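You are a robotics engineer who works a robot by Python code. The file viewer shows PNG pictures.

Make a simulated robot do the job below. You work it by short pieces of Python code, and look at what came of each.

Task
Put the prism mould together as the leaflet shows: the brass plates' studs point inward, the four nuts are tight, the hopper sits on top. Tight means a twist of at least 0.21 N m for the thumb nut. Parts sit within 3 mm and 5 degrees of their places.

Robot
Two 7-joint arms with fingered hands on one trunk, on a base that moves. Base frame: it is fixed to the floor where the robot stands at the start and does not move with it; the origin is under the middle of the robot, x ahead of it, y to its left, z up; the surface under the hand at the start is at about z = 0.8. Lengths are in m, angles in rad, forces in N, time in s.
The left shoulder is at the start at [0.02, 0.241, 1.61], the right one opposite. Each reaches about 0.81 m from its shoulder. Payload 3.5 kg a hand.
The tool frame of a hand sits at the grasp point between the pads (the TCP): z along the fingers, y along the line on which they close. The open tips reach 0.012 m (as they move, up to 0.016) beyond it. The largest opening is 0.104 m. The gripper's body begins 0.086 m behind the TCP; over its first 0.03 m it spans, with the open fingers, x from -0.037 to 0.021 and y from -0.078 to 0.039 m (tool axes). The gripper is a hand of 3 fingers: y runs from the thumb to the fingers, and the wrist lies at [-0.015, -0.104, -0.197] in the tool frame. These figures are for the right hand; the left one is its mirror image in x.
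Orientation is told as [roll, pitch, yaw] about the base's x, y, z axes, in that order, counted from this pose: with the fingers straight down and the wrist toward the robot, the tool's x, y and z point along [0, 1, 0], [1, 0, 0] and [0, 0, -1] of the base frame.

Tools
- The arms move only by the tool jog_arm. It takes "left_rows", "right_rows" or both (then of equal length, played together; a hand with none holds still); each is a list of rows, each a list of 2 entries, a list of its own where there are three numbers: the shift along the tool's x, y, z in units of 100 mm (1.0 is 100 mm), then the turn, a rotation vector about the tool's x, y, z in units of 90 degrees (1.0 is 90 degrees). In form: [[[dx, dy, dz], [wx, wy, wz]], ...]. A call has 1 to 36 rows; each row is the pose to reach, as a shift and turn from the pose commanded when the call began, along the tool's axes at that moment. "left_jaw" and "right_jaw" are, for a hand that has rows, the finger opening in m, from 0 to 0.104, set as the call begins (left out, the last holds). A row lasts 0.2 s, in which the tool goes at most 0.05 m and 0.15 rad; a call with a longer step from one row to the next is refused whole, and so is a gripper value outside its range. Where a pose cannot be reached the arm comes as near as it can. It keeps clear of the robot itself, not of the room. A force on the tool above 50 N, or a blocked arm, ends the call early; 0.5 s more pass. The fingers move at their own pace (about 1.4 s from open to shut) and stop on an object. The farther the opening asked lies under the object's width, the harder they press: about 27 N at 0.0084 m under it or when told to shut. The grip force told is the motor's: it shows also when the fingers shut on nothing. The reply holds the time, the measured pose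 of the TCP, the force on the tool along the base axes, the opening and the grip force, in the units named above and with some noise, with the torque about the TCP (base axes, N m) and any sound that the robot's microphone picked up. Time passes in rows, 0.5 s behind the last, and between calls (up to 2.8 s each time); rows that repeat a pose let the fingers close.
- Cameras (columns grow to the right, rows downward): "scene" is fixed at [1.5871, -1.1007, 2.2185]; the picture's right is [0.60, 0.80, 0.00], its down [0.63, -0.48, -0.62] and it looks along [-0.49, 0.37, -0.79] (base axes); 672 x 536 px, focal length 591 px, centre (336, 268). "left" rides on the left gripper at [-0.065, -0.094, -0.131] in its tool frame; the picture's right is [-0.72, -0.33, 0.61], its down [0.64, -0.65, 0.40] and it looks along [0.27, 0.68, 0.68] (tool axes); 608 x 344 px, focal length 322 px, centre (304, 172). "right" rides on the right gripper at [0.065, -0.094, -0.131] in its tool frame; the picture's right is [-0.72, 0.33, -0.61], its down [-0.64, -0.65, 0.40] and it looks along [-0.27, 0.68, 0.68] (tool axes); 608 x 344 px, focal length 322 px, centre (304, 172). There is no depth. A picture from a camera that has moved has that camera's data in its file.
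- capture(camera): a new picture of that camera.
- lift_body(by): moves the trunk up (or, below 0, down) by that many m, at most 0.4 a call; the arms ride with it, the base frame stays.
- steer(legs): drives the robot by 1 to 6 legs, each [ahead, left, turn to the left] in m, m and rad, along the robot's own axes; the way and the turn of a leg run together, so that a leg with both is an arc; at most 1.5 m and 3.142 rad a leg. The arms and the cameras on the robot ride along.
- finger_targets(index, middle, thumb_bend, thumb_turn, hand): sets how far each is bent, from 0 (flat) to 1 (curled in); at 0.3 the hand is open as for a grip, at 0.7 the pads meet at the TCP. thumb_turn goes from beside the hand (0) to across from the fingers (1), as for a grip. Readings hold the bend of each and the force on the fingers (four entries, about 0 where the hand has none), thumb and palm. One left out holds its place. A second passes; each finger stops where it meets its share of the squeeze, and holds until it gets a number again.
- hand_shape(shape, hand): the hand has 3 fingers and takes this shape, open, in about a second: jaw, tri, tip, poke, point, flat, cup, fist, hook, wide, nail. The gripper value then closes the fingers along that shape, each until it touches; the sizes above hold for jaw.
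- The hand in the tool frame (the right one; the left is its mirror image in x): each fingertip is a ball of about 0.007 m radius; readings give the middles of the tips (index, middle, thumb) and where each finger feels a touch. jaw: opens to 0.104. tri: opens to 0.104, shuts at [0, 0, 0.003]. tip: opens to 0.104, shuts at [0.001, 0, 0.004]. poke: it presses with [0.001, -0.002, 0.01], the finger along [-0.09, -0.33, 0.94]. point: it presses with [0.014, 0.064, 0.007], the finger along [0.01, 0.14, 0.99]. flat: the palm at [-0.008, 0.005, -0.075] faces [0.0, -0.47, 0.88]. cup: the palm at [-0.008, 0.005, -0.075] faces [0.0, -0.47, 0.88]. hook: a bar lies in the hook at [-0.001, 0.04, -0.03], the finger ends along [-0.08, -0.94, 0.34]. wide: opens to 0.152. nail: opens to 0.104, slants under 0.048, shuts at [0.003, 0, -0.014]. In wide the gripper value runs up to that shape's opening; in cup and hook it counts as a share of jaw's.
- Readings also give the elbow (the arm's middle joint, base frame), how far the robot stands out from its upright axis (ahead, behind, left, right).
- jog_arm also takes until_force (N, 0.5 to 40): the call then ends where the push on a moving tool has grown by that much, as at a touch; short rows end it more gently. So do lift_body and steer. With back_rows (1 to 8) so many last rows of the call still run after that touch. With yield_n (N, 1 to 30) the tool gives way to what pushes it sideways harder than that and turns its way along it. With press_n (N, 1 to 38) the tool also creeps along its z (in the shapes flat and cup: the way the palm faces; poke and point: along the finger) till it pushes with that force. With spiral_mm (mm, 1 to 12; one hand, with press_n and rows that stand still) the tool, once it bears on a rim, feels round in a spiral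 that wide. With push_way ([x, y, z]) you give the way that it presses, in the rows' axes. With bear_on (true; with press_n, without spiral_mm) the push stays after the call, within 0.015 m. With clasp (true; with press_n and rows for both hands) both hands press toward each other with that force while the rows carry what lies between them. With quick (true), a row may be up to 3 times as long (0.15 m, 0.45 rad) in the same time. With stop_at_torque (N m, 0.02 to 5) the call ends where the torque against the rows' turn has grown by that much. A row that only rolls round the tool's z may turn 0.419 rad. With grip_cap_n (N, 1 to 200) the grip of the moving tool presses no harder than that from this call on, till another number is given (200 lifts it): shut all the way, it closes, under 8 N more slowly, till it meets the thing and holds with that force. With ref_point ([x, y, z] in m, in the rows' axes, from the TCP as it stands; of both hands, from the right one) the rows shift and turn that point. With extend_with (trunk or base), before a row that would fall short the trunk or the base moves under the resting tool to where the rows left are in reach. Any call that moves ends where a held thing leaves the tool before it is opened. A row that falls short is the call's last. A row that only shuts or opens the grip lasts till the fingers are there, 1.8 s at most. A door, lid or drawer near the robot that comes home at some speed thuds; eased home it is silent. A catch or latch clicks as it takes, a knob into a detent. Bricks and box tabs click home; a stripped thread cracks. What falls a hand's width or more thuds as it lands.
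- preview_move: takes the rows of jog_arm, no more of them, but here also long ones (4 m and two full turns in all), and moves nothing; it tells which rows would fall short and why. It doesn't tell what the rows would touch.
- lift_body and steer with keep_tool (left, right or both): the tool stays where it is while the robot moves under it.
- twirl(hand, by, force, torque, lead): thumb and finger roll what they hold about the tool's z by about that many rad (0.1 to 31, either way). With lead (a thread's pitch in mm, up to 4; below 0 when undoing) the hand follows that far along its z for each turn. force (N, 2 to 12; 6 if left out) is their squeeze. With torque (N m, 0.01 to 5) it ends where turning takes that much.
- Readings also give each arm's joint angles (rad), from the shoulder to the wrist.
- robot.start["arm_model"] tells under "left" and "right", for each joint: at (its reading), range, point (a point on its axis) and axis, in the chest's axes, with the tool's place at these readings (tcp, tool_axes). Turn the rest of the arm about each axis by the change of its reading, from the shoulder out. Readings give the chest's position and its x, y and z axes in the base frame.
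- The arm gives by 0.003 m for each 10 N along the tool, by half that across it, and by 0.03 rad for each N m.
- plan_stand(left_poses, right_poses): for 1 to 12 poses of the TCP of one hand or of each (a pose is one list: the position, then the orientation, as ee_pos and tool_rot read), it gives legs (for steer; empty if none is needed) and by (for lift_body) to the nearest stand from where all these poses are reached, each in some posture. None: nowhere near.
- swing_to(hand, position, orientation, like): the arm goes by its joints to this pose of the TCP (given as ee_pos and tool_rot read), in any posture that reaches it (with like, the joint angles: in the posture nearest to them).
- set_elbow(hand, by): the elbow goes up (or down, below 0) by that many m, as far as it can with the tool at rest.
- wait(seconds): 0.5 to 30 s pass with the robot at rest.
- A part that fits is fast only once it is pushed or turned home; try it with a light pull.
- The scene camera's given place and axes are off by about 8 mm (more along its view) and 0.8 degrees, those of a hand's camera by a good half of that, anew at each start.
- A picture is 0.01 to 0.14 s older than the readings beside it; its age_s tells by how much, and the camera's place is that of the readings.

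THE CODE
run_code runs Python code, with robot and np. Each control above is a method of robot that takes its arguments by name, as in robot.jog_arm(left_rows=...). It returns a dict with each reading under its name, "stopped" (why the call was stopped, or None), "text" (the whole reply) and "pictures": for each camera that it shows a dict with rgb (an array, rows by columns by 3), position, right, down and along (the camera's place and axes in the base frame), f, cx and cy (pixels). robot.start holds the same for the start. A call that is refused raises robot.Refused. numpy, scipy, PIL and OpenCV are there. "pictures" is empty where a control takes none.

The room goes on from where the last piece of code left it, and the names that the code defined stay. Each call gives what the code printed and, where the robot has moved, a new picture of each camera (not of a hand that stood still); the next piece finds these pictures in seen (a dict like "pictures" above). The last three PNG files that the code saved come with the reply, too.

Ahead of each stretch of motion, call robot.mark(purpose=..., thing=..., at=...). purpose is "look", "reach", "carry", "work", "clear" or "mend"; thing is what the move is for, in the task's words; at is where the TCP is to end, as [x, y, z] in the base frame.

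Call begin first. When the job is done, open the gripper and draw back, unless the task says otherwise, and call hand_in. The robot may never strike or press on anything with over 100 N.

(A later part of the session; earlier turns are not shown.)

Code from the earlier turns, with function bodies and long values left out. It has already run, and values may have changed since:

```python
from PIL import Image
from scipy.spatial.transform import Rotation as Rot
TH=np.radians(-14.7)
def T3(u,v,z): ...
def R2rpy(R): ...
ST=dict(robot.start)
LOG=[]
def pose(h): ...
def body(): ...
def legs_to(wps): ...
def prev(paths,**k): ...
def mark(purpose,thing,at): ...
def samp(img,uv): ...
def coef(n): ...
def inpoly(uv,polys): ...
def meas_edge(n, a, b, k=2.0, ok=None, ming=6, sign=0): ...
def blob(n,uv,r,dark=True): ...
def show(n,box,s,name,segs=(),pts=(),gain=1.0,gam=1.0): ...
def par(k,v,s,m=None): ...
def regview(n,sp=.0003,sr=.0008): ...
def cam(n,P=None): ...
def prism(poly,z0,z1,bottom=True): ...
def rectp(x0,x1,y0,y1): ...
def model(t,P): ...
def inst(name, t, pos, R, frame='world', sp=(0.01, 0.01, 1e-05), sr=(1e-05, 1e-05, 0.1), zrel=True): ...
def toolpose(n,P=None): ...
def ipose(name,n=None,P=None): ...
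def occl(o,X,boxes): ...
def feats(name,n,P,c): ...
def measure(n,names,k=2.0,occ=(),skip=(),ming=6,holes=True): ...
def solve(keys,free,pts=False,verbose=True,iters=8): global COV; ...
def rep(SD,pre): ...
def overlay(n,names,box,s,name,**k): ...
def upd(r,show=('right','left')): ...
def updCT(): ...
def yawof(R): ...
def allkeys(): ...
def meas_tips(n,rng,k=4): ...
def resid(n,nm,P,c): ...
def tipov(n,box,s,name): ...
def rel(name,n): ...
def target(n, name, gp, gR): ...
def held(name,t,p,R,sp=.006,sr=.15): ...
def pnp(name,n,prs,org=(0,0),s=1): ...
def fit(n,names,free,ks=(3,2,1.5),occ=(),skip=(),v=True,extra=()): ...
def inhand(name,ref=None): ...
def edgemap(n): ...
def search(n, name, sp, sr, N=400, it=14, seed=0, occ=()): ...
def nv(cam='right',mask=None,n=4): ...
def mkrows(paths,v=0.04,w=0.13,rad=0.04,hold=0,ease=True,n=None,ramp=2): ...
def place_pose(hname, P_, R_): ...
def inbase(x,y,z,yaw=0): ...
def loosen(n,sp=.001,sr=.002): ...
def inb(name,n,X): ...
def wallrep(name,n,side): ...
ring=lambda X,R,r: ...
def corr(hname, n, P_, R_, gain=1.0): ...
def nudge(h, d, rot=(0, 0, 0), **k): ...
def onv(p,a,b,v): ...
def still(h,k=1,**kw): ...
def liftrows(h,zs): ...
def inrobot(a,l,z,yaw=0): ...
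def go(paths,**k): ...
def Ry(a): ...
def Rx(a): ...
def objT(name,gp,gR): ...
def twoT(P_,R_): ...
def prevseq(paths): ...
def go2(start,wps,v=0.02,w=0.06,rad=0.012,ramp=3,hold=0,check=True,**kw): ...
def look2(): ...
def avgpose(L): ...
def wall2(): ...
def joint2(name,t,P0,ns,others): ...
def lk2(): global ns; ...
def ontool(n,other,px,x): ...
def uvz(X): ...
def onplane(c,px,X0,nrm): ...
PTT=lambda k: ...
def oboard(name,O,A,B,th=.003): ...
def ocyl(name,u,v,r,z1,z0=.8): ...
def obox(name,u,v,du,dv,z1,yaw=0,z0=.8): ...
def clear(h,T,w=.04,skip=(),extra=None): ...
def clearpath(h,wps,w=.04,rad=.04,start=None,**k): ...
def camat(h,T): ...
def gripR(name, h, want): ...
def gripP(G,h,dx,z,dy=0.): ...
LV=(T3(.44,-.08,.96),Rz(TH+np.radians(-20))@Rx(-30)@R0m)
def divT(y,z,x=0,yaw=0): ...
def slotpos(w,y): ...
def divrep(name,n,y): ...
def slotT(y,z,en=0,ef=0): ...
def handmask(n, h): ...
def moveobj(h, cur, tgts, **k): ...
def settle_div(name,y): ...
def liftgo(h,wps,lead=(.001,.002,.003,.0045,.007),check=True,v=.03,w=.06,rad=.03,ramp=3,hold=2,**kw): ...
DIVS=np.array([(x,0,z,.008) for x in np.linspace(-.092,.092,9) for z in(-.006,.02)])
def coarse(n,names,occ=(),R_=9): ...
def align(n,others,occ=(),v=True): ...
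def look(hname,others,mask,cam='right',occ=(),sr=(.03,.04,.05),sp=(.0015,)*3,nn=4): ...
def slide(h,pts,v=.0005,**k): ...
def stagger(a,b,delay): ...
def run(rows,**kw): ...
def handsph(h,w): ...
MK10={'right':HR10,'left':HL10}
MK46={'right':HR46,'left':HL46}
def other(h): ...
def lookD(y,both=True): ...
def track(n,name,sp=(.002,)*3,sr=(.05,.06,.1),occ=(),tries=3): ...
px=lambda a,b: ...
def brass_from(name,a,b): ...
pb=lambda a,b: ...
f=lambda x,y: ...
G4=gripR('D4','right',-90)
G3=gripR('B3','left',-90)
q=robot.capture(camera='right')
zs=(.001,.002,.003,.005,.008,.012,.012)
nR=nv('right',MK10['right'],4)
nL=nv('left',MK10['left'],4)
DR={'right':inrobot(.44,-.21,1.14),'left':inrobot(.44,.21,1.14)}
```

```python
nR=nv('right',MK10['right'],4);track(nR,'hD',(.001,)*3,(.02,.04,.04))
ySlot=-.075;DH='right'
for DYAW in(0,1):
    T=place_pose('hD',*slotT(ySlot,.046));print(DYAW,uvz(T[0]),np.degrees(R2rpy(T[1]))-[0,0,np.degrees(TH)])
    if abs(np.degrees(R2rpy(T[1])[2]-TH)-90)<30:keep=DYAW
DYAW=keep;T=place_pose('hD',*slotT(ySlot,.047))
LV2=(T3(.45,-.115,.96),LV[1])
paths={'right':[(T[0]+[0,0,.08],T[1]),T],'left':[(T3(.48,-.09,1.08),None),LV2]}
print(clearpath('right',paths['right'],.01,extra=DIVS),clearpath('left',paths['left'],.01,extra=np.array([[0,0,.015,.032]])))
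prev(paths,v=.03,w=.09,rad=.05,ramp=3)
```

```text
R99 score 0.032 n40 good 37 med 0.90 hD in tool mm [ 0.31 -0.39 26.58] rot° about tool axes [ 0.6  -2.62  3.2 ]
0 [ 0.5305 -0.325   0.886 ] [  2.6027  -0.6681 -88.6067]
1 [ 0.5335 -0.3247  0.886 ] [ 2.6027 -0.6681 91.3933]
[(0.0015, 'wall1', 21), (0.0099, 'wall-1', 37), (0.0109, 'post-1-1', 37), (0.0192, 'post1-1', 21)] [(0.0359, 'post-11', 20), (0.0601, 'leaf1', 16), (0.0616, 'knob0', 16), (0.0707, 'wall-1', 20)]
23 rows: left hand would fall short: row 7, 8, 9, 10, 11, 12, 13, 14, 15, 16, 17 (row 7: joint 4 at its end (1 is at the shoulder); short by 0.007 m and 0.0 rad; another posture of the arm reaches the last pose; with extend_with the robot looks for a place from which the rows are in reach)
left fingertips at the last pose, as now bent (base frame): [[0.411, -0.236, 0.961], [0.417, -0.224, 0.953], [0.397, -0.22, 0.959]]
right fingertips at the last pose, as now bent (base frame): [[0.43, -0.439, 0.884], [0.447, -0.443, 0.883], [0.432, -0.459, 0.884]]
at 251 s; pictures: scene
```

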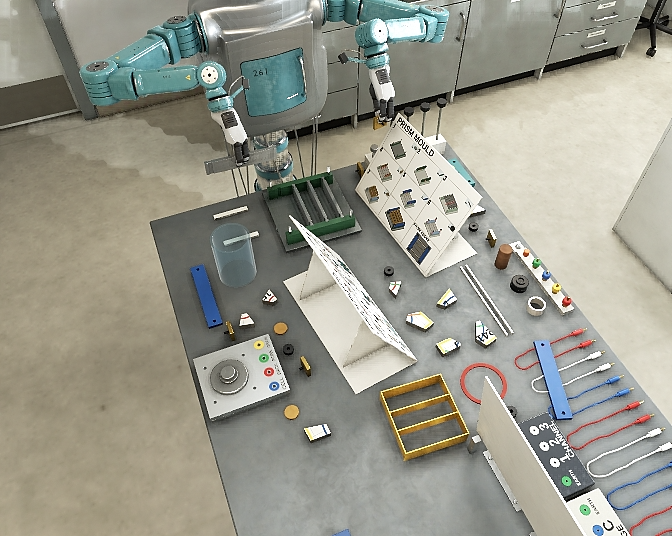

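```python
nL=nv('left',MK10['left'],4);track(nL,'hBl',(.001,)*3,(.05,.05,.08))
def grooveT(side,y,z):
    # side -1: near wall, +1: far wall; the stud (local +y) points inward
    return inbase(side*.0849-.00085,y,z,np.pi/2*side)
for y in(.05,0,-.05):
    Tb=place_pose('hBl',*grooveT(-1,y,.046));print(uvz(Tb[0]),np.degrees(R2rpy(Tb[1]))-[0,0,np.degrees(TH)],clear('left',Tb,.012))
    Tc=place_pose('hBl',*grooveT(-1,y,.016))
    prevseq({'left':[Tb,Tc]})
for cand in[(T3(.47,-.13,.94),LV[1]),(T3(.48,-.12,.95),LV[1])]:
    paths['left']=[(T3(.51,-.10,1.07),None),cand];print(clearpath('left',paths['left'],.01,extra=np.array([[0,0,.015,.032]])));prev(paths,v=.03,w=.09,rad=.05,ramp=3)
overlay(nL,['hBl'],(260,150,420,300),6,'b.png',gam=.8)
```

```text
L100 score 0.028 n10 good 8 med 1.08 hBl in tool mm [ 1.42  3.61 37.23] rot° about tool axes [ 1.12  3.44 -8.82]
[ 0.4458 -0.1956  0.8966] [ -3.3439  -1.3843 -10.3989] [(0.0323, 'wall-1', 10), (0.0353, 'post-11', 10), (0.1325, 'leaf1', 1)]
every row is in reach
left fingertips at the last pose, as now bent (base frame): [[0.388, -0.312, 0.865], [0.393, -0.296, 0.864], [0.373, -0.298, 0.865]]
[ 0.4444 -0.2456  0.8966] [ -3.3439  -1.3843 -10.3989] [(0.0323, 'wall-1', 10), (0.0826, 'post-11', 1), (0.0852, 'post-1-1', 0)]
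every row is in reach
left fingertips at the last pose, as now bent (base frame): [[0.374, -0.36, 0.865], [0.379, -0.344, 0.864], [0.359, -0.346, 0.865]]
[ 0.443  -0.2955  0.8966] [ -3.3439  -1.3843 -10.3989] [(0.0323, 'wall-1', 10), (0.0394, 'post-1-1', 0), (0.1309, 'post-11', 1)]
every row is in reach
left fingertips at the last pose, as now bent (base frame): [[0.36, -0.408, 0.865], [0.365, -0.392, 0.864], [0.345, -0.394, 0.865]]
[(0.0215, 'post-11', 20), (0.0453, 'wall-1', 20), (0.0491, 'leaf1', 17), (0.1543, 'knob0', 20)]
23 rows: every row is in reach
left fingertips at the last pose, as now bent (base frame): [[0.426, -0.256, 0.941], [0.432, -0.243, 0.933], [0.413, -0.24, 0.939]]
right fingertips at the last pose, as now bent (base frame): [[0.43, -0.439, 0.884], [0.447, -0.443, 0.883], [0.432, -0.459, 0.884]]
[(0.0374, 'post-11', 20), (0.0413, 'leaf1', 17), (0.0586, 'wall-1', 20), (0.1543, 'knob0', 20)]
23 rows: every row is in reach
left fingertips at the last pose, as now bent (base frame): [[0.438, -0.249, 0.951], [0.445, -0.236, 0.943], [0.425, -0.233, 0.949]]
right fingertips at the last pose, as now bent (base frame): [[0.43, -0.439, 0.884], [0.447, -0.443, 0.883], [0.432, -0.459, 0.884]]
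at 251 s; pictures: scene, b.png
```

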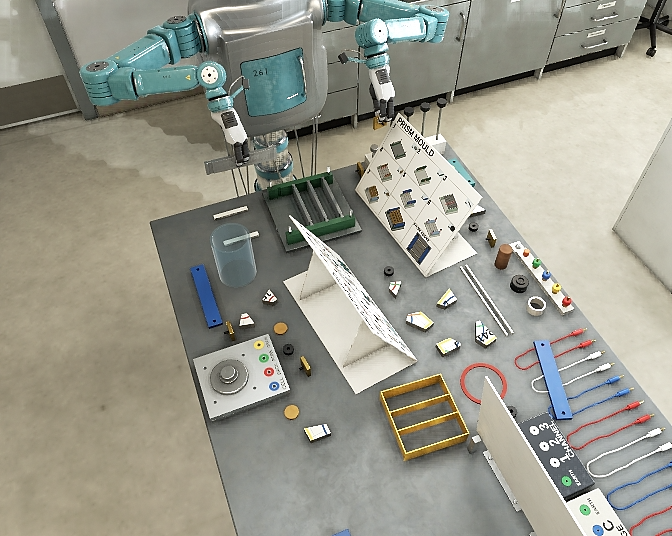

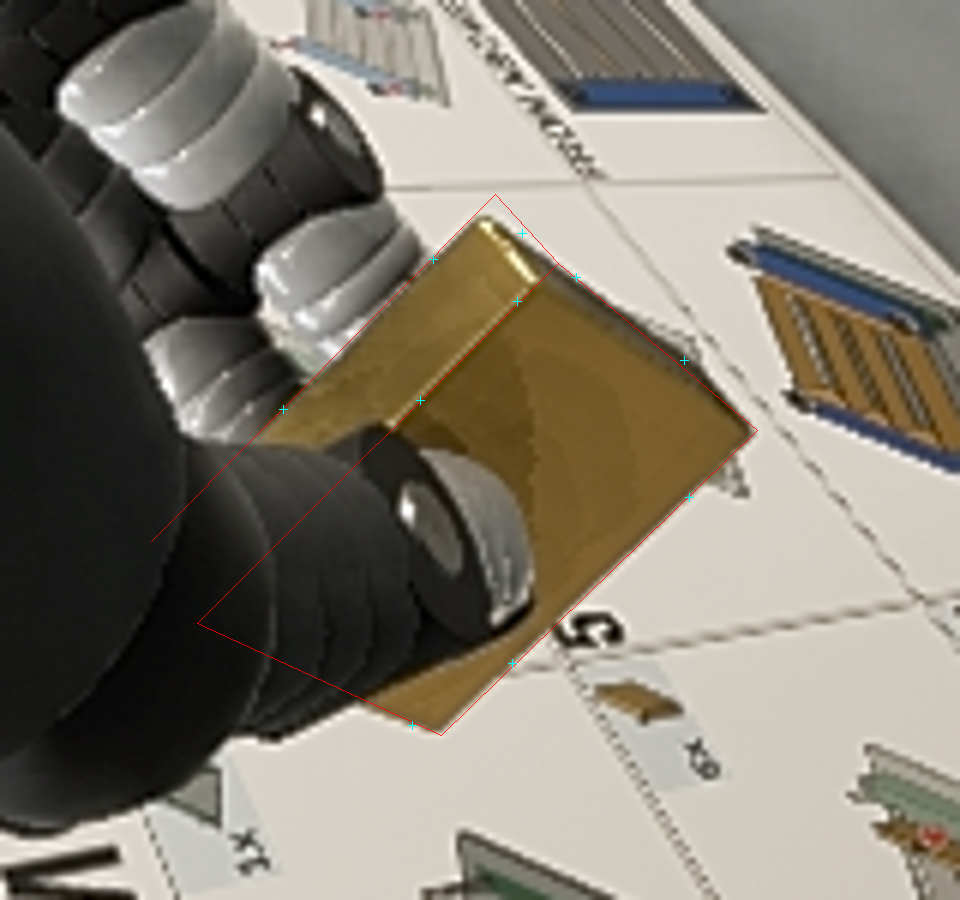

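```python
mark('carry','fourth steel divider',T[0])
r=go(paths,v=.03,w=.09,rad=.05,ramp=3,hold=2)
MK46['left_old']=MK46['left']
BRL=[[(330,175),(395,215),(345,285),(290,250)]]
MK46['left']=MK10['left']+BRL
n,m=lookD(ySlot)
overlay(n,['JD','W1','W2'],(0,0,608,344),2,'a.png',gam=.7);overlay(m,['JD','W1','W2','P3'],(250,0,608,344),3,'b.png',gam=.7)
```

```text
t=255.8 stopped=None
 right: pos [ 0.4355 -0.4486  0.8857] uv [ 0.5351 -0.3234] rpy° [ 2.58 -0.74 76.43] F [-0.2, -0.3, -5.9] T [-0.01, -0.01, -0.01] w 0.0037 gf 17.8 ff [9.1, 6.4, 0.1, 0.1, 15.4, 0.0]
 left: pos [ 0.434  -0.2365  0.9499] uv [ 0.4798 -0.1186] rpy° [-29.85   0.06 -34.49] F [-0.4, 0.5, -1.7] T [0.05, 0.0, 0.0] w 0.0086 gf 13.5 ff [5.4, 4.3, 0.0, 0.1, 9.6, 0.0]
 extra {'left_mean force': [-0.23, 0.17, -1.34], 'left_touch': [[-0.0059, 0.0074, 0.0024], [0.0115, 0.0048, 0.0026], [0.001, -0.0044, 0.0024]], 'right_mean force': [0.13, 0.04, -6.24], 'right_touch': [[0.005, 0.0049, 0.0029], [-0.0109, 0.0029, 0.0038], [0.0004, -0.0049, 0.0038]], "left joints allow a turn about the tool's z of": [0.175, -2.269], "right joints allow a turn about the tool's z of": [0.175, -2.618]}
R101 score 0.029 n35 good 34 med 0.69 hD in tool mm [-0.86 -0.85 26.76] rot° about tool axes [ 1.24 -3.37  3.71]
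 near: side 1.75 gap 3.99 z 43.85 | far: side -0.90 gap -2.26 z 46.26 | lean 0.56
R101:JD n38 med0.63 out3 | R101:base n18 med0.99 out2 | R101:W1 n10 med0.46 out0 | R101:W2 n45 med1.07 out1 | R101:P1 n17 med0.96 out0 | R101:P2 n20 med0.63 out1 | R101:P3 n10 med0.65 out0 | L102:JD n36 med0.54 out0 | L102:base n14 med0.52 out2 | L102:W1 n21 med0.43 out0 | L102:W2 n26 med0.81 out1 | L102:P1 n14 med0.93 out1 | L102:P2 n23 med0.54 out1 | L102:P3 n23 med0.69 out2
 near: side 1.68 gap 4.06 z 43.94 | far: side -0.98 gap -2.33 z 46.33 | lean 0.62
at 256 s; pictures: scene, right, left, a.png, b.png
```

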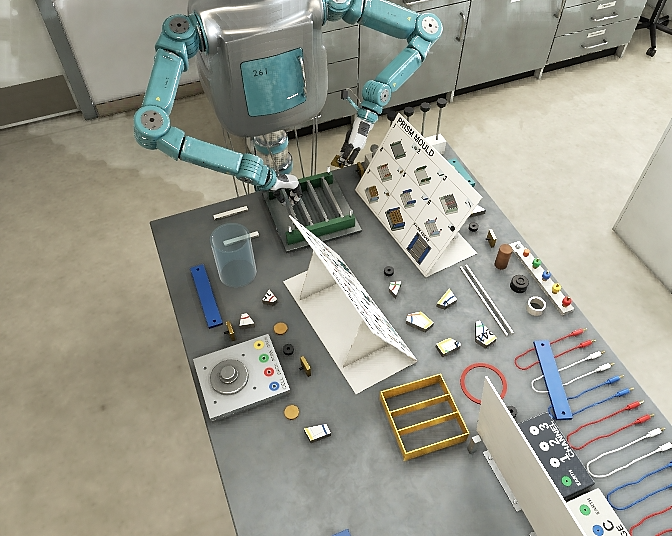

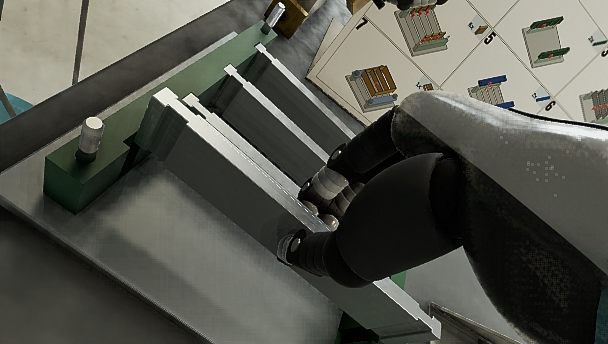

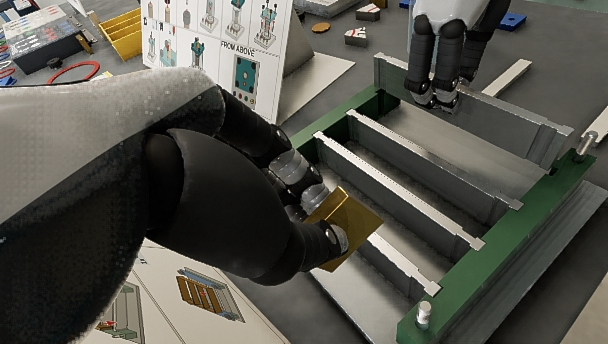

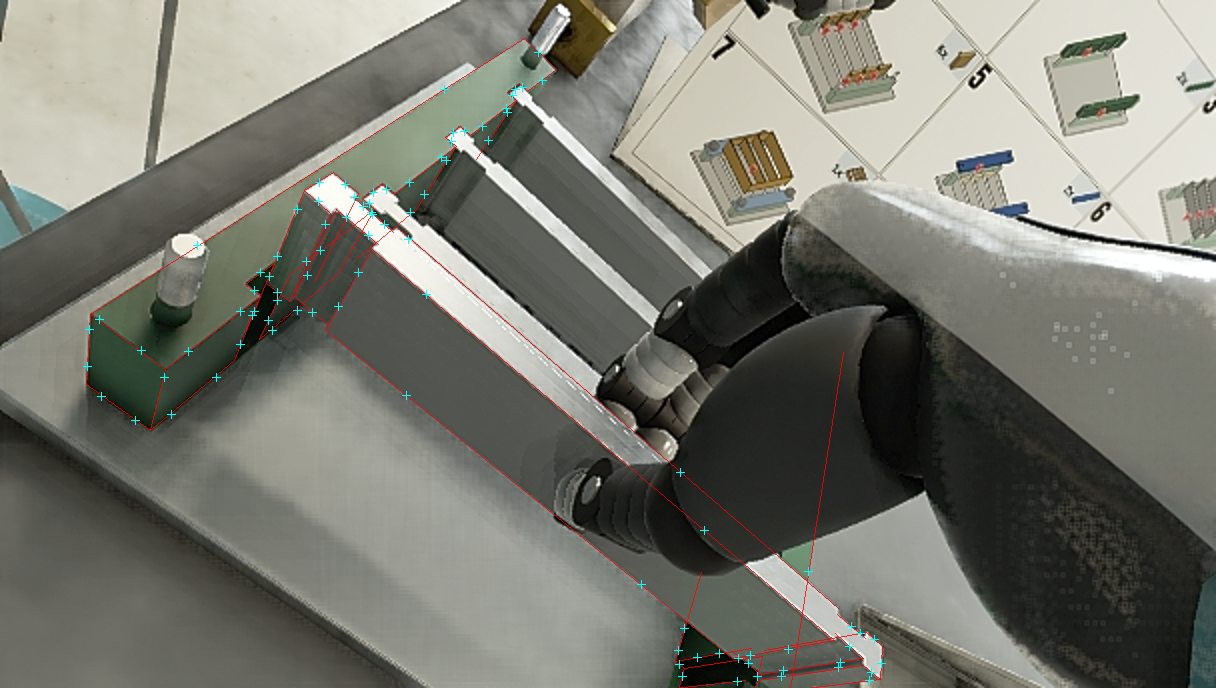

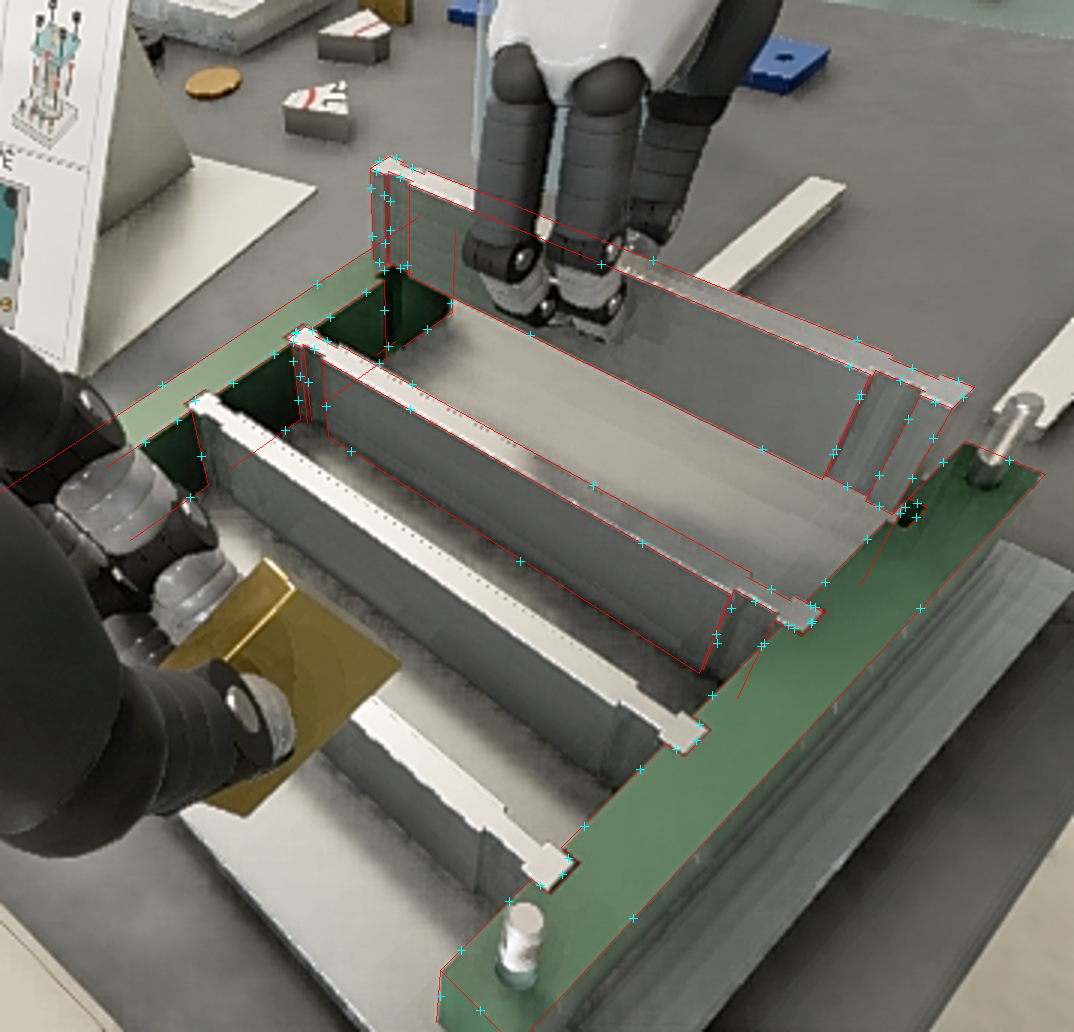

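```python
cur=ipose('JD');A=slotT(ySlot,.043);B=slotT(ySlot,.0385)
mark('carry','fourth steel divider',place_pose('hD',*B)[0])
r=moveobj('right',cur,[A,B],v=.0015,w=.008,rad=.001,ramp=1,hold=2,check=False)
n,m=lookD(ySlot)
overlay(n,['JD','W2'],(90,70,220,190),7,'a.png',gam=.6);overlay(m,['JD','W1','W2'],(340,40,600,200),4,'b.png',gam=.7)
```

```text
t=257.7 stopped=None
 right: pos [ 0.4321 -0.4485  0.8805] uv [ 0.5318 -0.3242] rpy° [ 3.61 -1.15 77.52] F [-0.4, 0.0, -5.9] T [-0.01, -0.04, 0.01] w 0.0037 gf 18.1 ff [9.5, 6.5, 0.1, 0.0, 16.2, 0.0]
 extra {'left_mean force': [0.38, -0.27, -1.58], 'left_touch': [[-0.0066, 0.0074, 0.0026], [0.0109, 0.0049, 0.0035], [0.0009, -0.0045, 0.002]], 'right_mean force': [-0.17, 0.23, -5.87], 'right_touch': [[0.0068, 0.0039, 0.0025], [-0.0104, 0.0038, 0.0037], [0.0002, -0.0057, 0.0035]], "right joints allow a turn about the tool's z of": [0.175, -2.618]}
R103 score 0.030 n33 good 32 med 0.73 hD in tool mm [-0.76 -0.84 26.78] rot° about tool axes [ 1.16 -3.38  3.58]
 near: side -1.46 gap -0.61 z 40.10 | far: side -0.16 gap 2.30 z 39.28 | lean 0.11
R103:JD n33 med0.57 out1 | R103:base n18 med1.04 out1 | R103:W1 n6 med0.77 out1 | R103:W2 n39 med0.78 out2 | R103:P1 n17 med0.87 out0 | R103:P2 n20 med1.02 out3 | R103:P3 n12 med0.63 out0 | L104:JD n37 med0.49 out2 | L104:base n14 med0.49 out2 | L104:W1 n20 med0.57 out0 | L104:W2 n24 med0.95 out1 | L104:P1 n14 med0.86 out2 | L104:P2 n22 med0.77 out1 | L104:P3 n22 med0.44 out0
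 near: side -1.66 gap -0.49 z 40.36 | far: side -0.17 gap 2.18 z 39.32 | lean 0.21
at 258 s; pictures: scene, right, a.png, b.png
```

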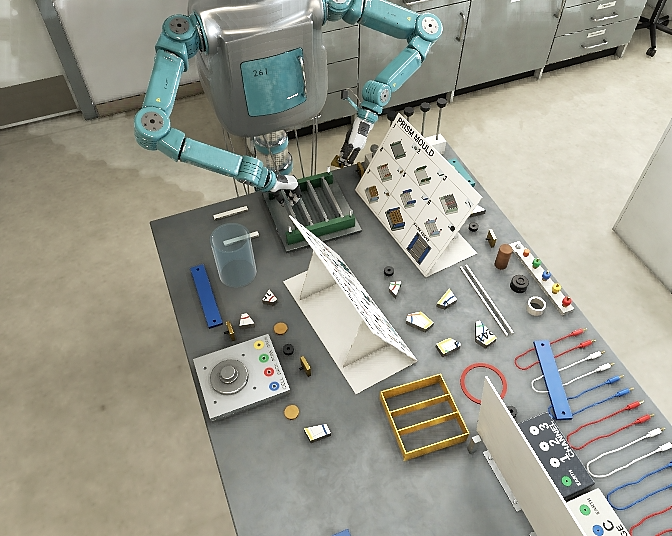

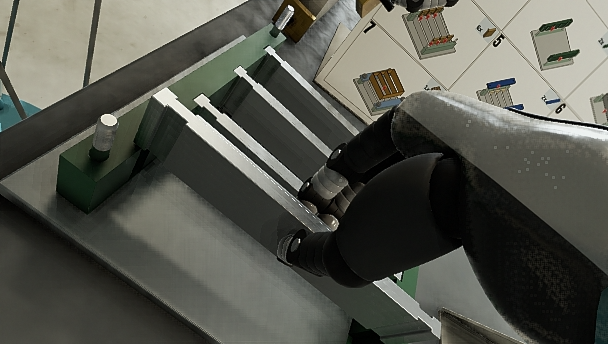

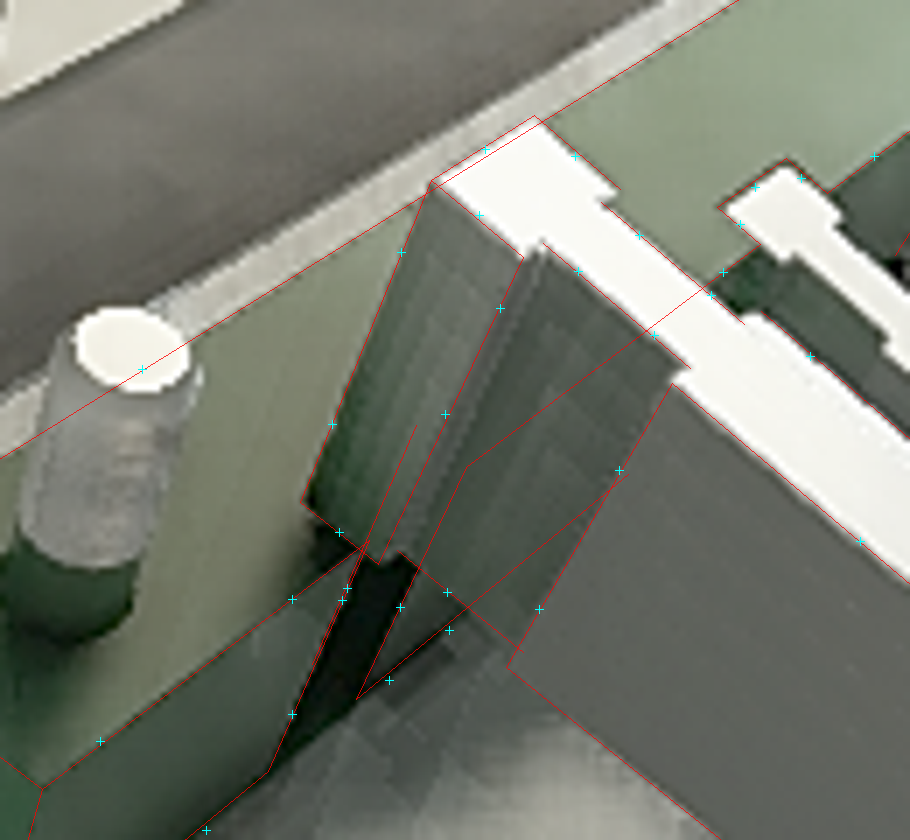

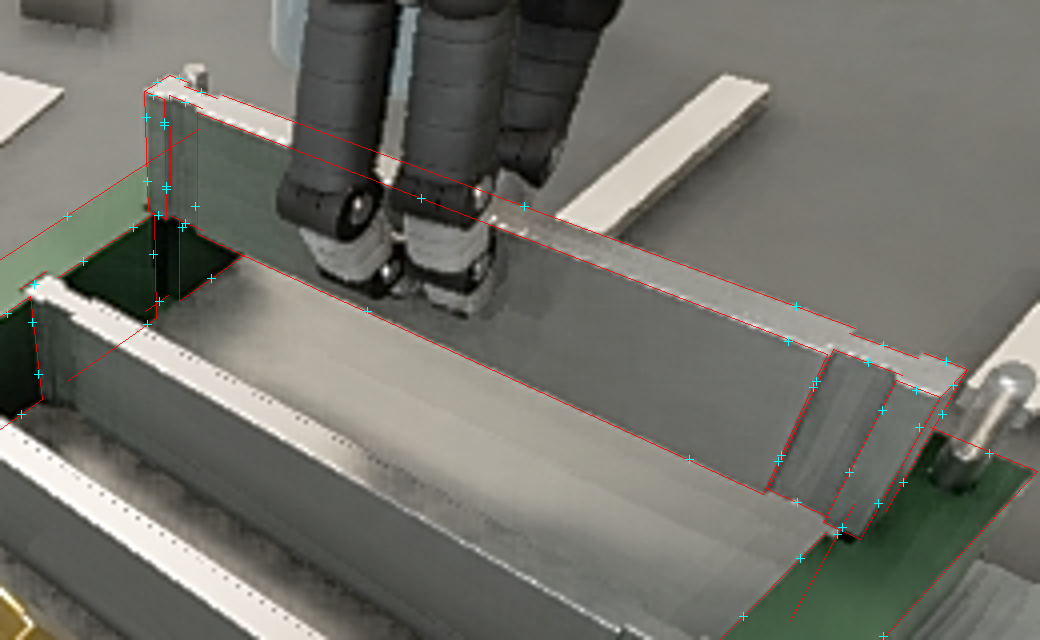

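```python
r=slide('right',[(1.3,.9,-.2),(1.3,1.1,-1.8),(1.3,.9,-3.5)],v=.0006,hold=1)
n,m=lookD(ySlot)
overlay(n,['JD','W2'],(90,70,220,190),7,'a.png',gam=.6);overlay(m,['JD','W1','W2'],(340,40,600,200),4,'b.png',gam=.7)
```

```text
t=259.8 stopped=None
 right: pos [ 0.4326 -0.4491  0.8781] uv [ 0.5324 -0.3246] rpy° [ 3.5  -1.2  77.52] F [0.1, 0.1, -5.5] T [0.02, 0.0, -0.06] w 0.0037 gf 17.9 ff [10.5, 5.3, 0.0, 0.0, 16.1, 0.1]
 extra {'left_touch': [[-0.006, 0.0064, 0.0031], [0.0112, 0.0051, 0.0029], [0.001, -0.0046, 0.0019]], 'right_touch': [[0.0073, 0.0051, 0.0029], [-0.0104, 0.0033, 0.0033], [0.0001, -0.0061, 0.0028]], "right joints allow a turn about the tool's z of": [0.175, -2.443]}
R105 score 0.030 n33 good 33 med 0.83 hD in tool mm [ 0.33 -1.01 26.93] rot° about tool axes [ 1.62 -2.5   3.69]
 near: side -0.06 gap -0.19 z 38.23 | far: side 0.51 gap 1.91 z 34.54 | lean 0.61
R105:JD n33 med0.72 out0 | R105:base n19 med1.09 out1 | R105:W1 n6 med0.85 out1 | R105:W2 n41 med0.73 out3 | R105:P1 n15 med0.93 out0 | R105:P2 n21 med0.94 out2 | R105:P3 n10 med0.48 out0 | L106:JD n34 med0.44 out2 | L106:base n17 med0.65 out2 | L106:W1 n20 med0.46 out0 | L106:W2 n23 med1.03 out1 | L106:P1 n14 med0.83 out2 | L106:P2 n22 med0.76 out1 | L106:P3 n24 med0.55 out2
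 near: side -0.44 gap -0.01 z 38.71 | far: side 0.53 gap 1.74 z 34.55 | lean 0.70
at 260 s; pictures: scene, right, a.png, b.png
```

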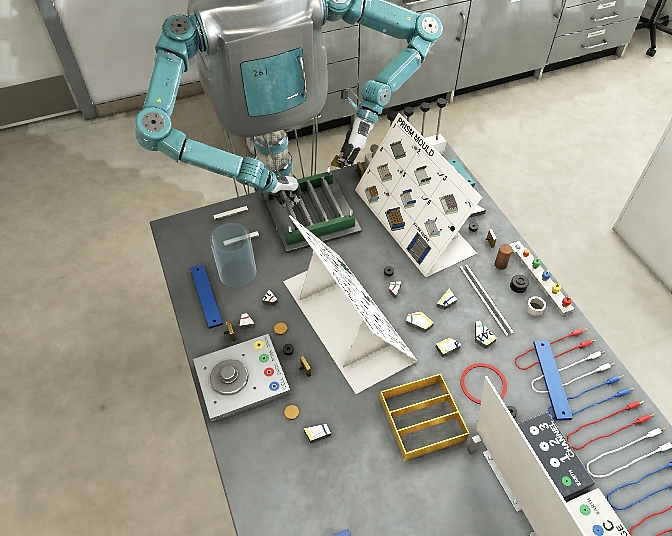

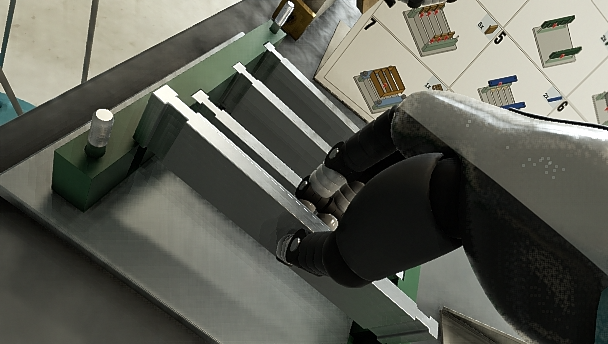

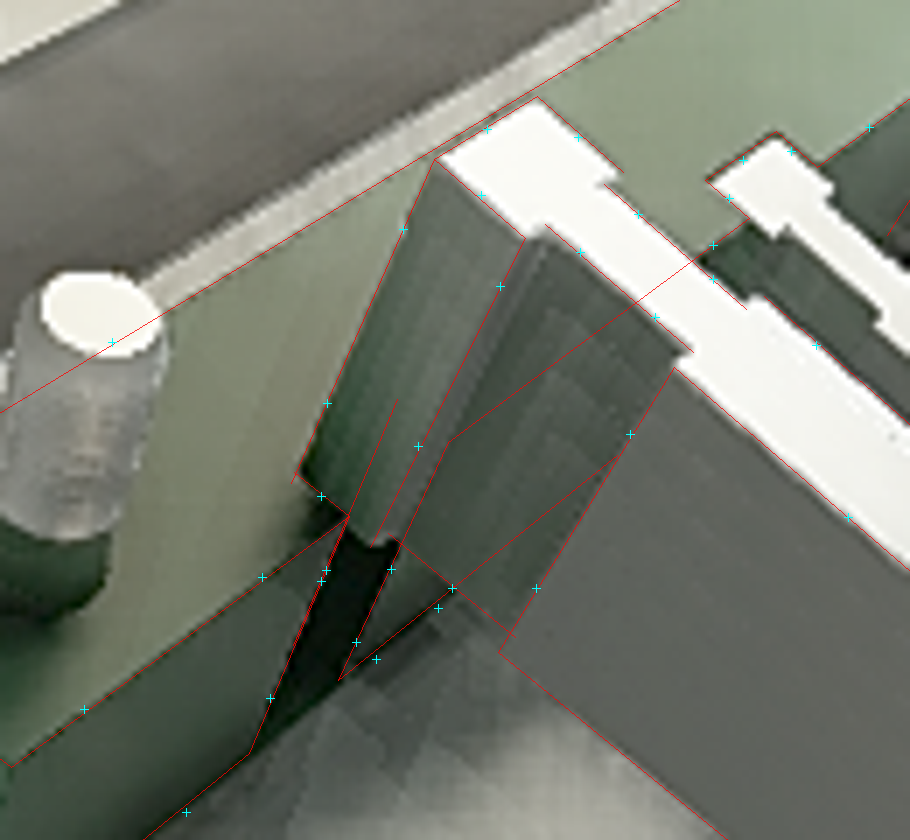

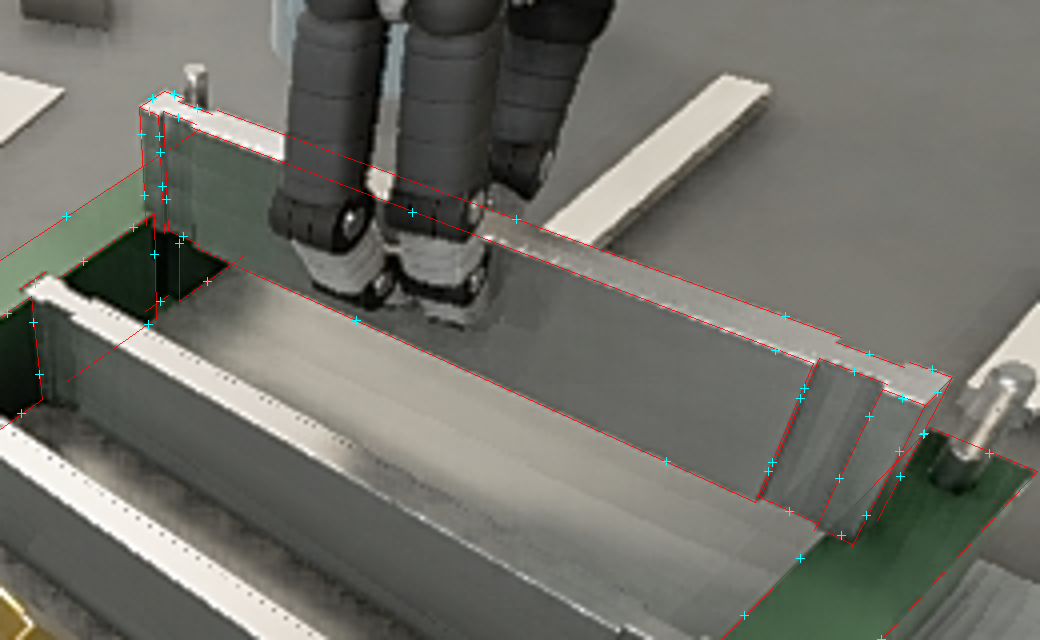

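```python
r=slide('right',[(1.3,.3,0),(1.3,.3,-2.5)],v=.0006,hold=1)
n,m=lookD(ySlot)
overlay(n,['JD','W2'],(90,70,220,190),7,'a.png',gam=.6)
```

```text
t=261.5 stopped=None
 right: pos [ 0.4353 -0.4495  0.874 ] uv [ 0.5351 -0.3243] rpy° [ 3.72 -1.03 77.35] F [-1.4, 0.1, -5.9] T [0.03, 0.04, -0.06] w 0.0037 gf 18.4 ff [10.8, 5.5, 0.1, 0.0, 15.9, 0.2]
 extra {'left_touch': [[-0.0062, 0.0074, 0.002], [0.0108, 0.0039, 0.0041], [0.0011, -0.0042, 0.001]], 'right_touch': [[0.0068, 0.0054, 0.0033], [-0.01, 0.0033, 0.004], [-0.0007, -0.0061, 0.0028]], "right joints allow a turn about the tool's z of": [0.175, -2.443]}
R107 score 0.030 n38 good 36 med 0.77 hD in tool mm [ 0.82 -0.81 27.  ] rot° about tool axes [ 1.28 -1.48  3.82]
 near: side 0.32 gap 1.02 z 37.66 | far: side 0.49 gap 0.81 z 30.26 | lean 0.30
R107:JD n34 med0.70 out1 | R107:base n19 med0.78 out1 | R107:W1 n6 med0.67 out0 | R107:W2 n43 med0.74 out3 | R107:P1 n17 med0.83 out0 | R107:P2 n19 med0.68 out3 | R107:P3 n10 med0.48 out0 | L108:JD n35 med0.44 out1 | L108:base n16 med0.30 out2 | L108:W1 n19 med0.43 out0 | L108:W2 n23 med0.94 out1 | L108:P1 n13 med0.79 out1 | L108:P2 n21 med0.72 out1 | L108:P3 n22 med0.63 out1
 near: side -0.17 gap 1.21 z 38.32 | far: side 0.58 gap 0.65 z 30.20 | lean 0.32
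at 262 s; pictures: scene, a.png
```

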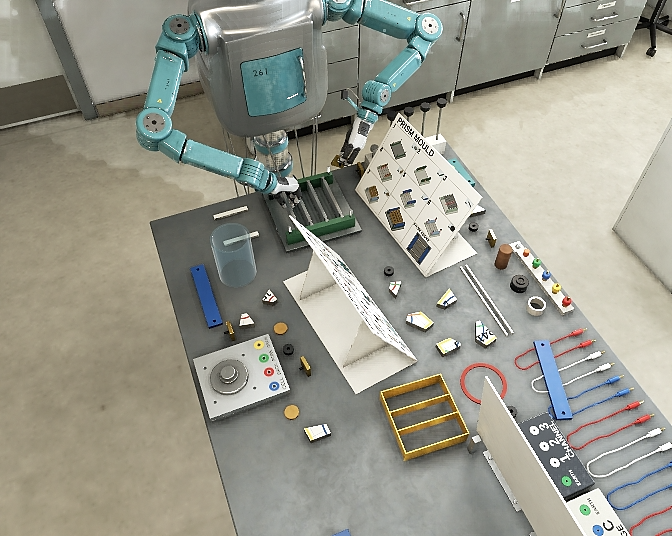

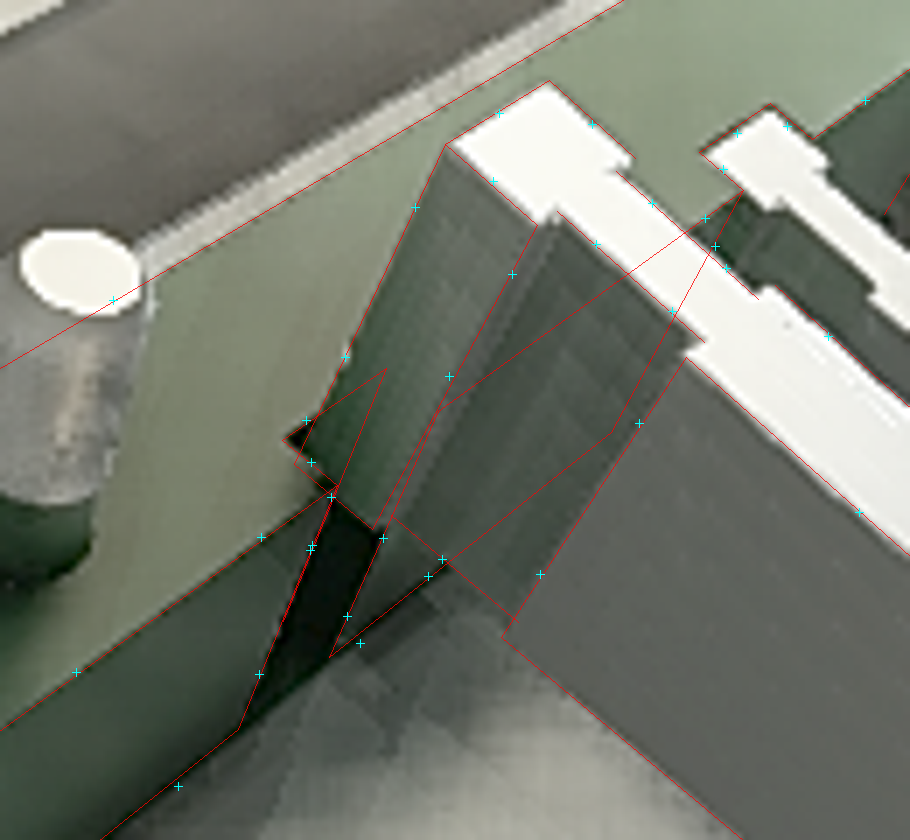

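```python
a=show(n,(118,118,168,168),14,None,gam=.55);b=show(m,(530,150,580,200),14,None,gam=.7)
a2=show('R105',(118,118,168,168),14,None,gam=.55);b2=show('L106',(530,150,580,200),14,None,gam=.7)
I=Image.new('RGB',(1400,1400));I.paste(a,(0,0));I.paste(b,(700,0));I.paste(a2,(0,700));I.paste(b2,(700,700));I.save('a.png')
overlay(m,['JD','W2','P3'],(490,110,590,220),10,'b.png',gam=.7)
```

```text
at 262 s; pictures: a.png, b.png
```

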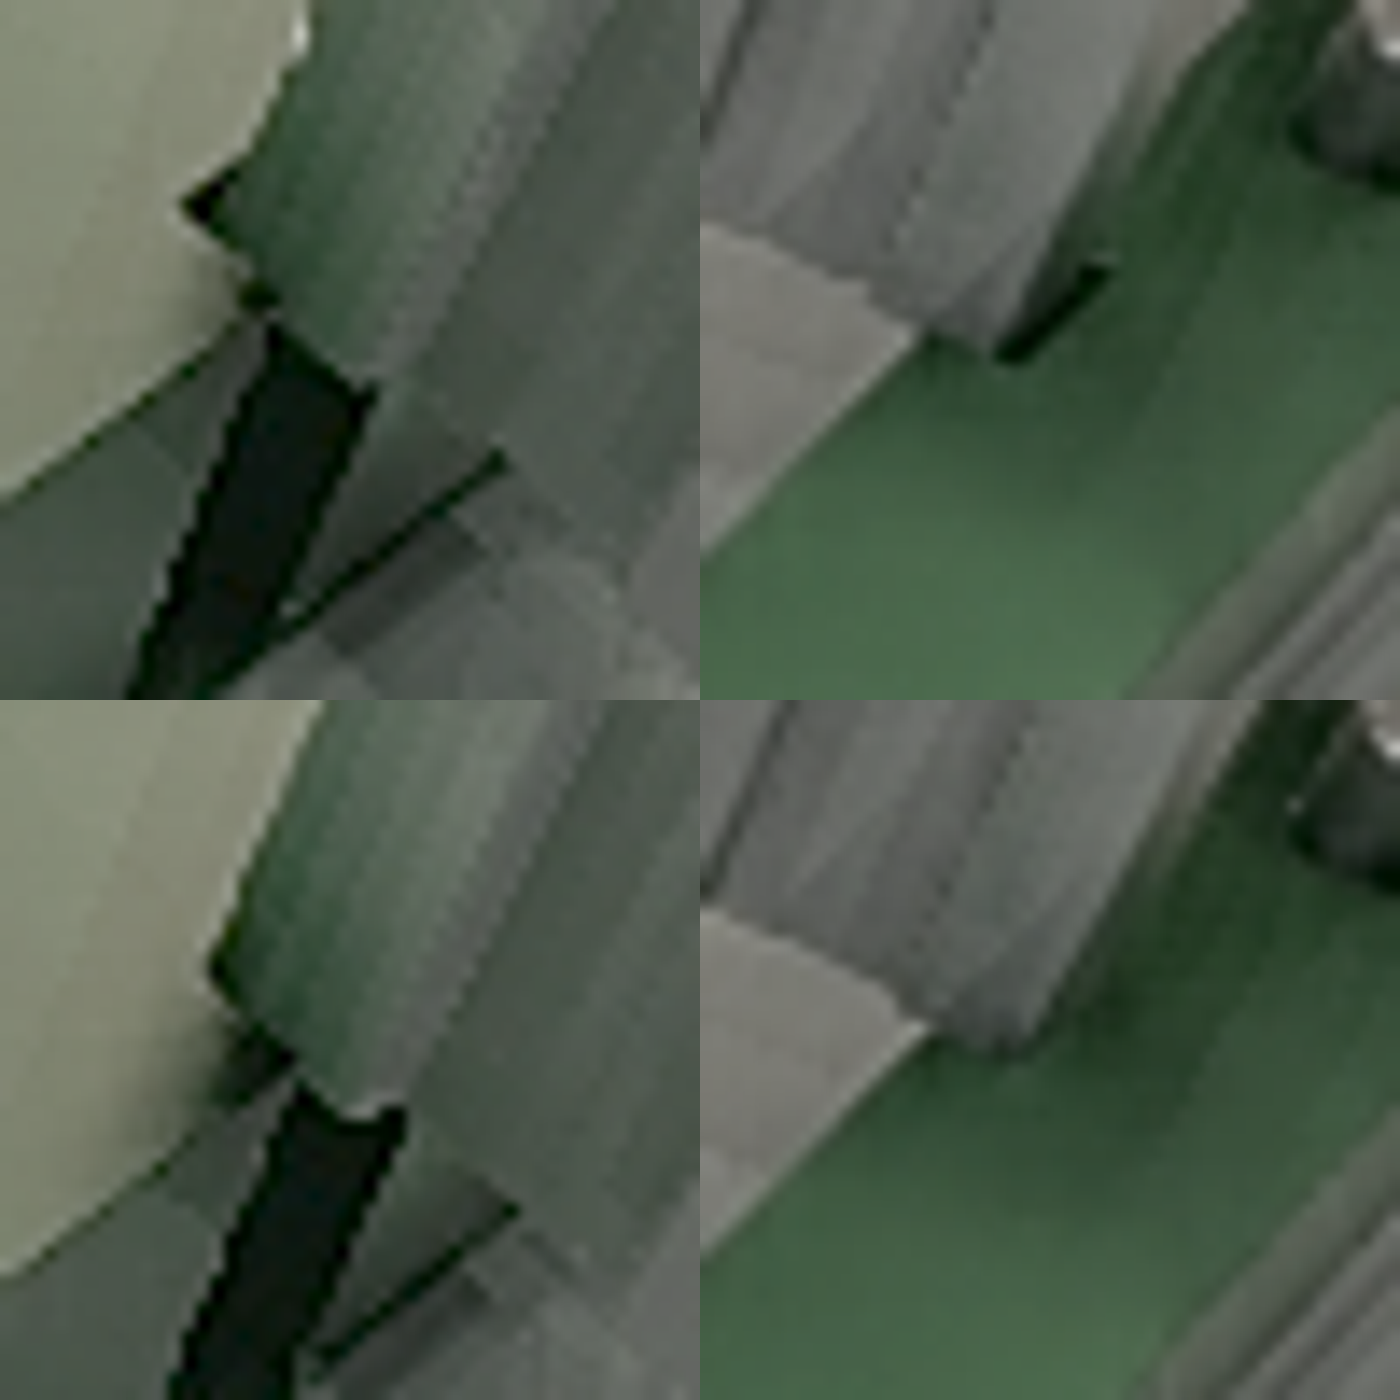

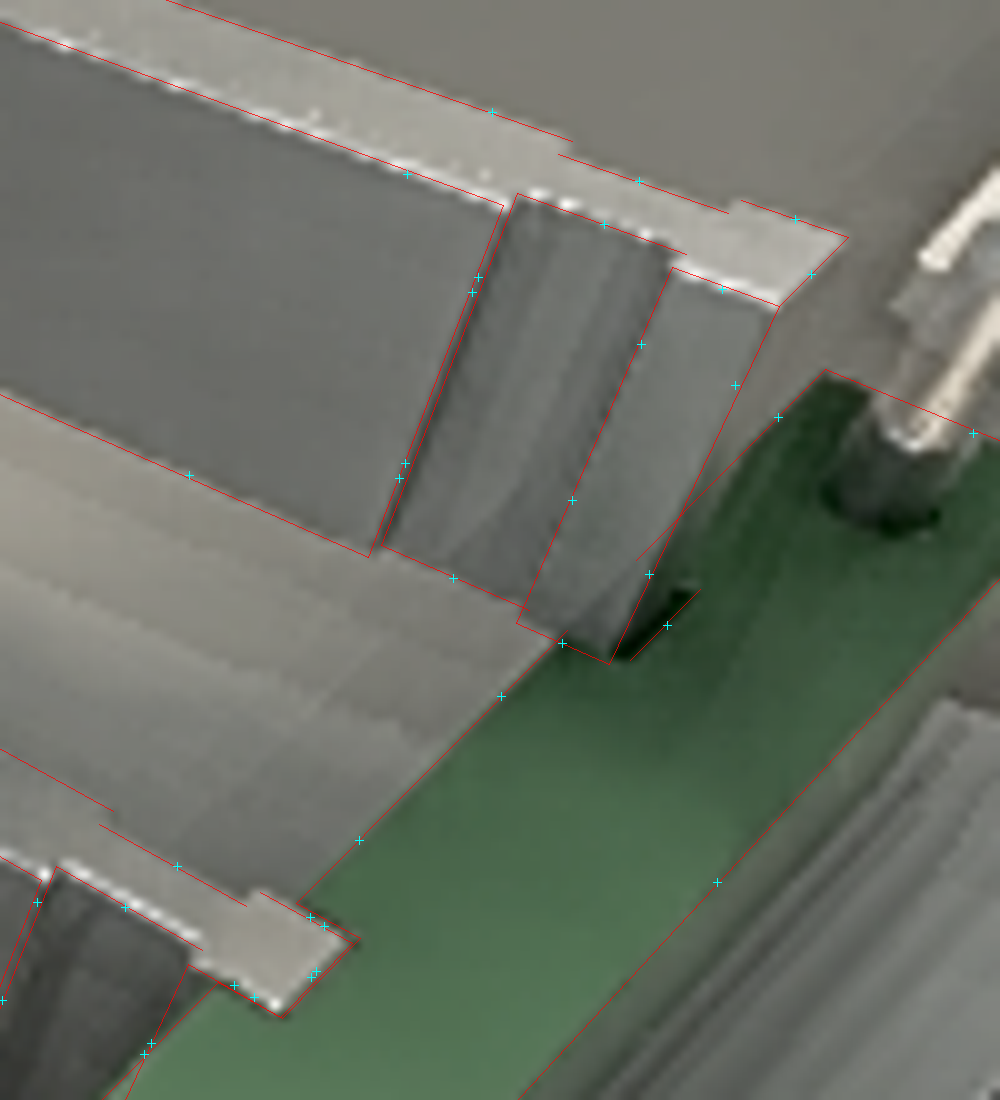

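```python
p0,R0_=pose('right');bR=ipose('base')[1]
Rl=Rot.from_rotvec(bR@np.radians([0,-2.3,0])).as_matrix()@R0_
r=go({'right':[(p0+bR@np.array([-.0009,0,-.006]),Rl),(p0+bR@np.array([-.001,-.0002,-.016]),Rl)]},v=.002,w=.012,rad=.002,ramp=1,until_force=7,check=False)
n,m=lookD(ySlot)
```

```text
t=263.7 stopped=None
 right: pos [ 0.4335 -0.4484  0.8593] uv [ 0.5331 -0.3237] rpy° [ 1.03 -1.03 77.64] F [-2.3, 0.3, -5.3] T [0.0, -0.01, -0.04] w 0.0037 gf 18.1 ff [10.2, 5.3, 0.1, 0.0, 15.9, 0.1]
 extra {'left_touch': [[-0.0072, 0.0066, 0.0027], [0.0102, 0.0049, 0.0035], [0.0011, -0.0039, 0.0018]], 'right_touch': [[0.007, 0.0051, 0.0026], [-0.0098, 0.0026, 0.0043], [0.0011, -0.006, 0.0026]], "right joints allow a turn about the tool's z of": [0.175, -2.618]}
R109 score 0.030 n36 good 35 med 0.70 hD in tool mm [ 0.15 -1.1  27.06] rot° about tool axes [ 1.49 -4.65  4.24]
 near: side 1.07 gap 2.25 z 12.72 | far: side 0.45 gap -0.17 z 25.02 | lean 0.30
R109:JD n35 med0.60 out0 | R109:base n18 med1.30 out1 | R109:W1 n7 med0.63 out0 | R109:W2 n41 med0.56 out3 | R109:P1 n17 med1.16 out0 | R109:P2 n18 med0.89 out1 | R109:P3 n17 med0.82 out2 | L110:JD n32 med0.61 out0 | L110:base n15 med0.47 out2 | L110:W1 n20 med0.36 out0 | L110:W2 n23 med1.05 out0 | L110:P1 n11 med0.94 out0 | L110:P2 n21 med0.53 out1 | L110:P3 n23 med0.85 out2
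 near: side 0.73 gap 2.37 z 13.19 | far: side 0.45 gap -0.33 z 24.99 | lean 0.31
at 264 s; pictures: scene, right
```

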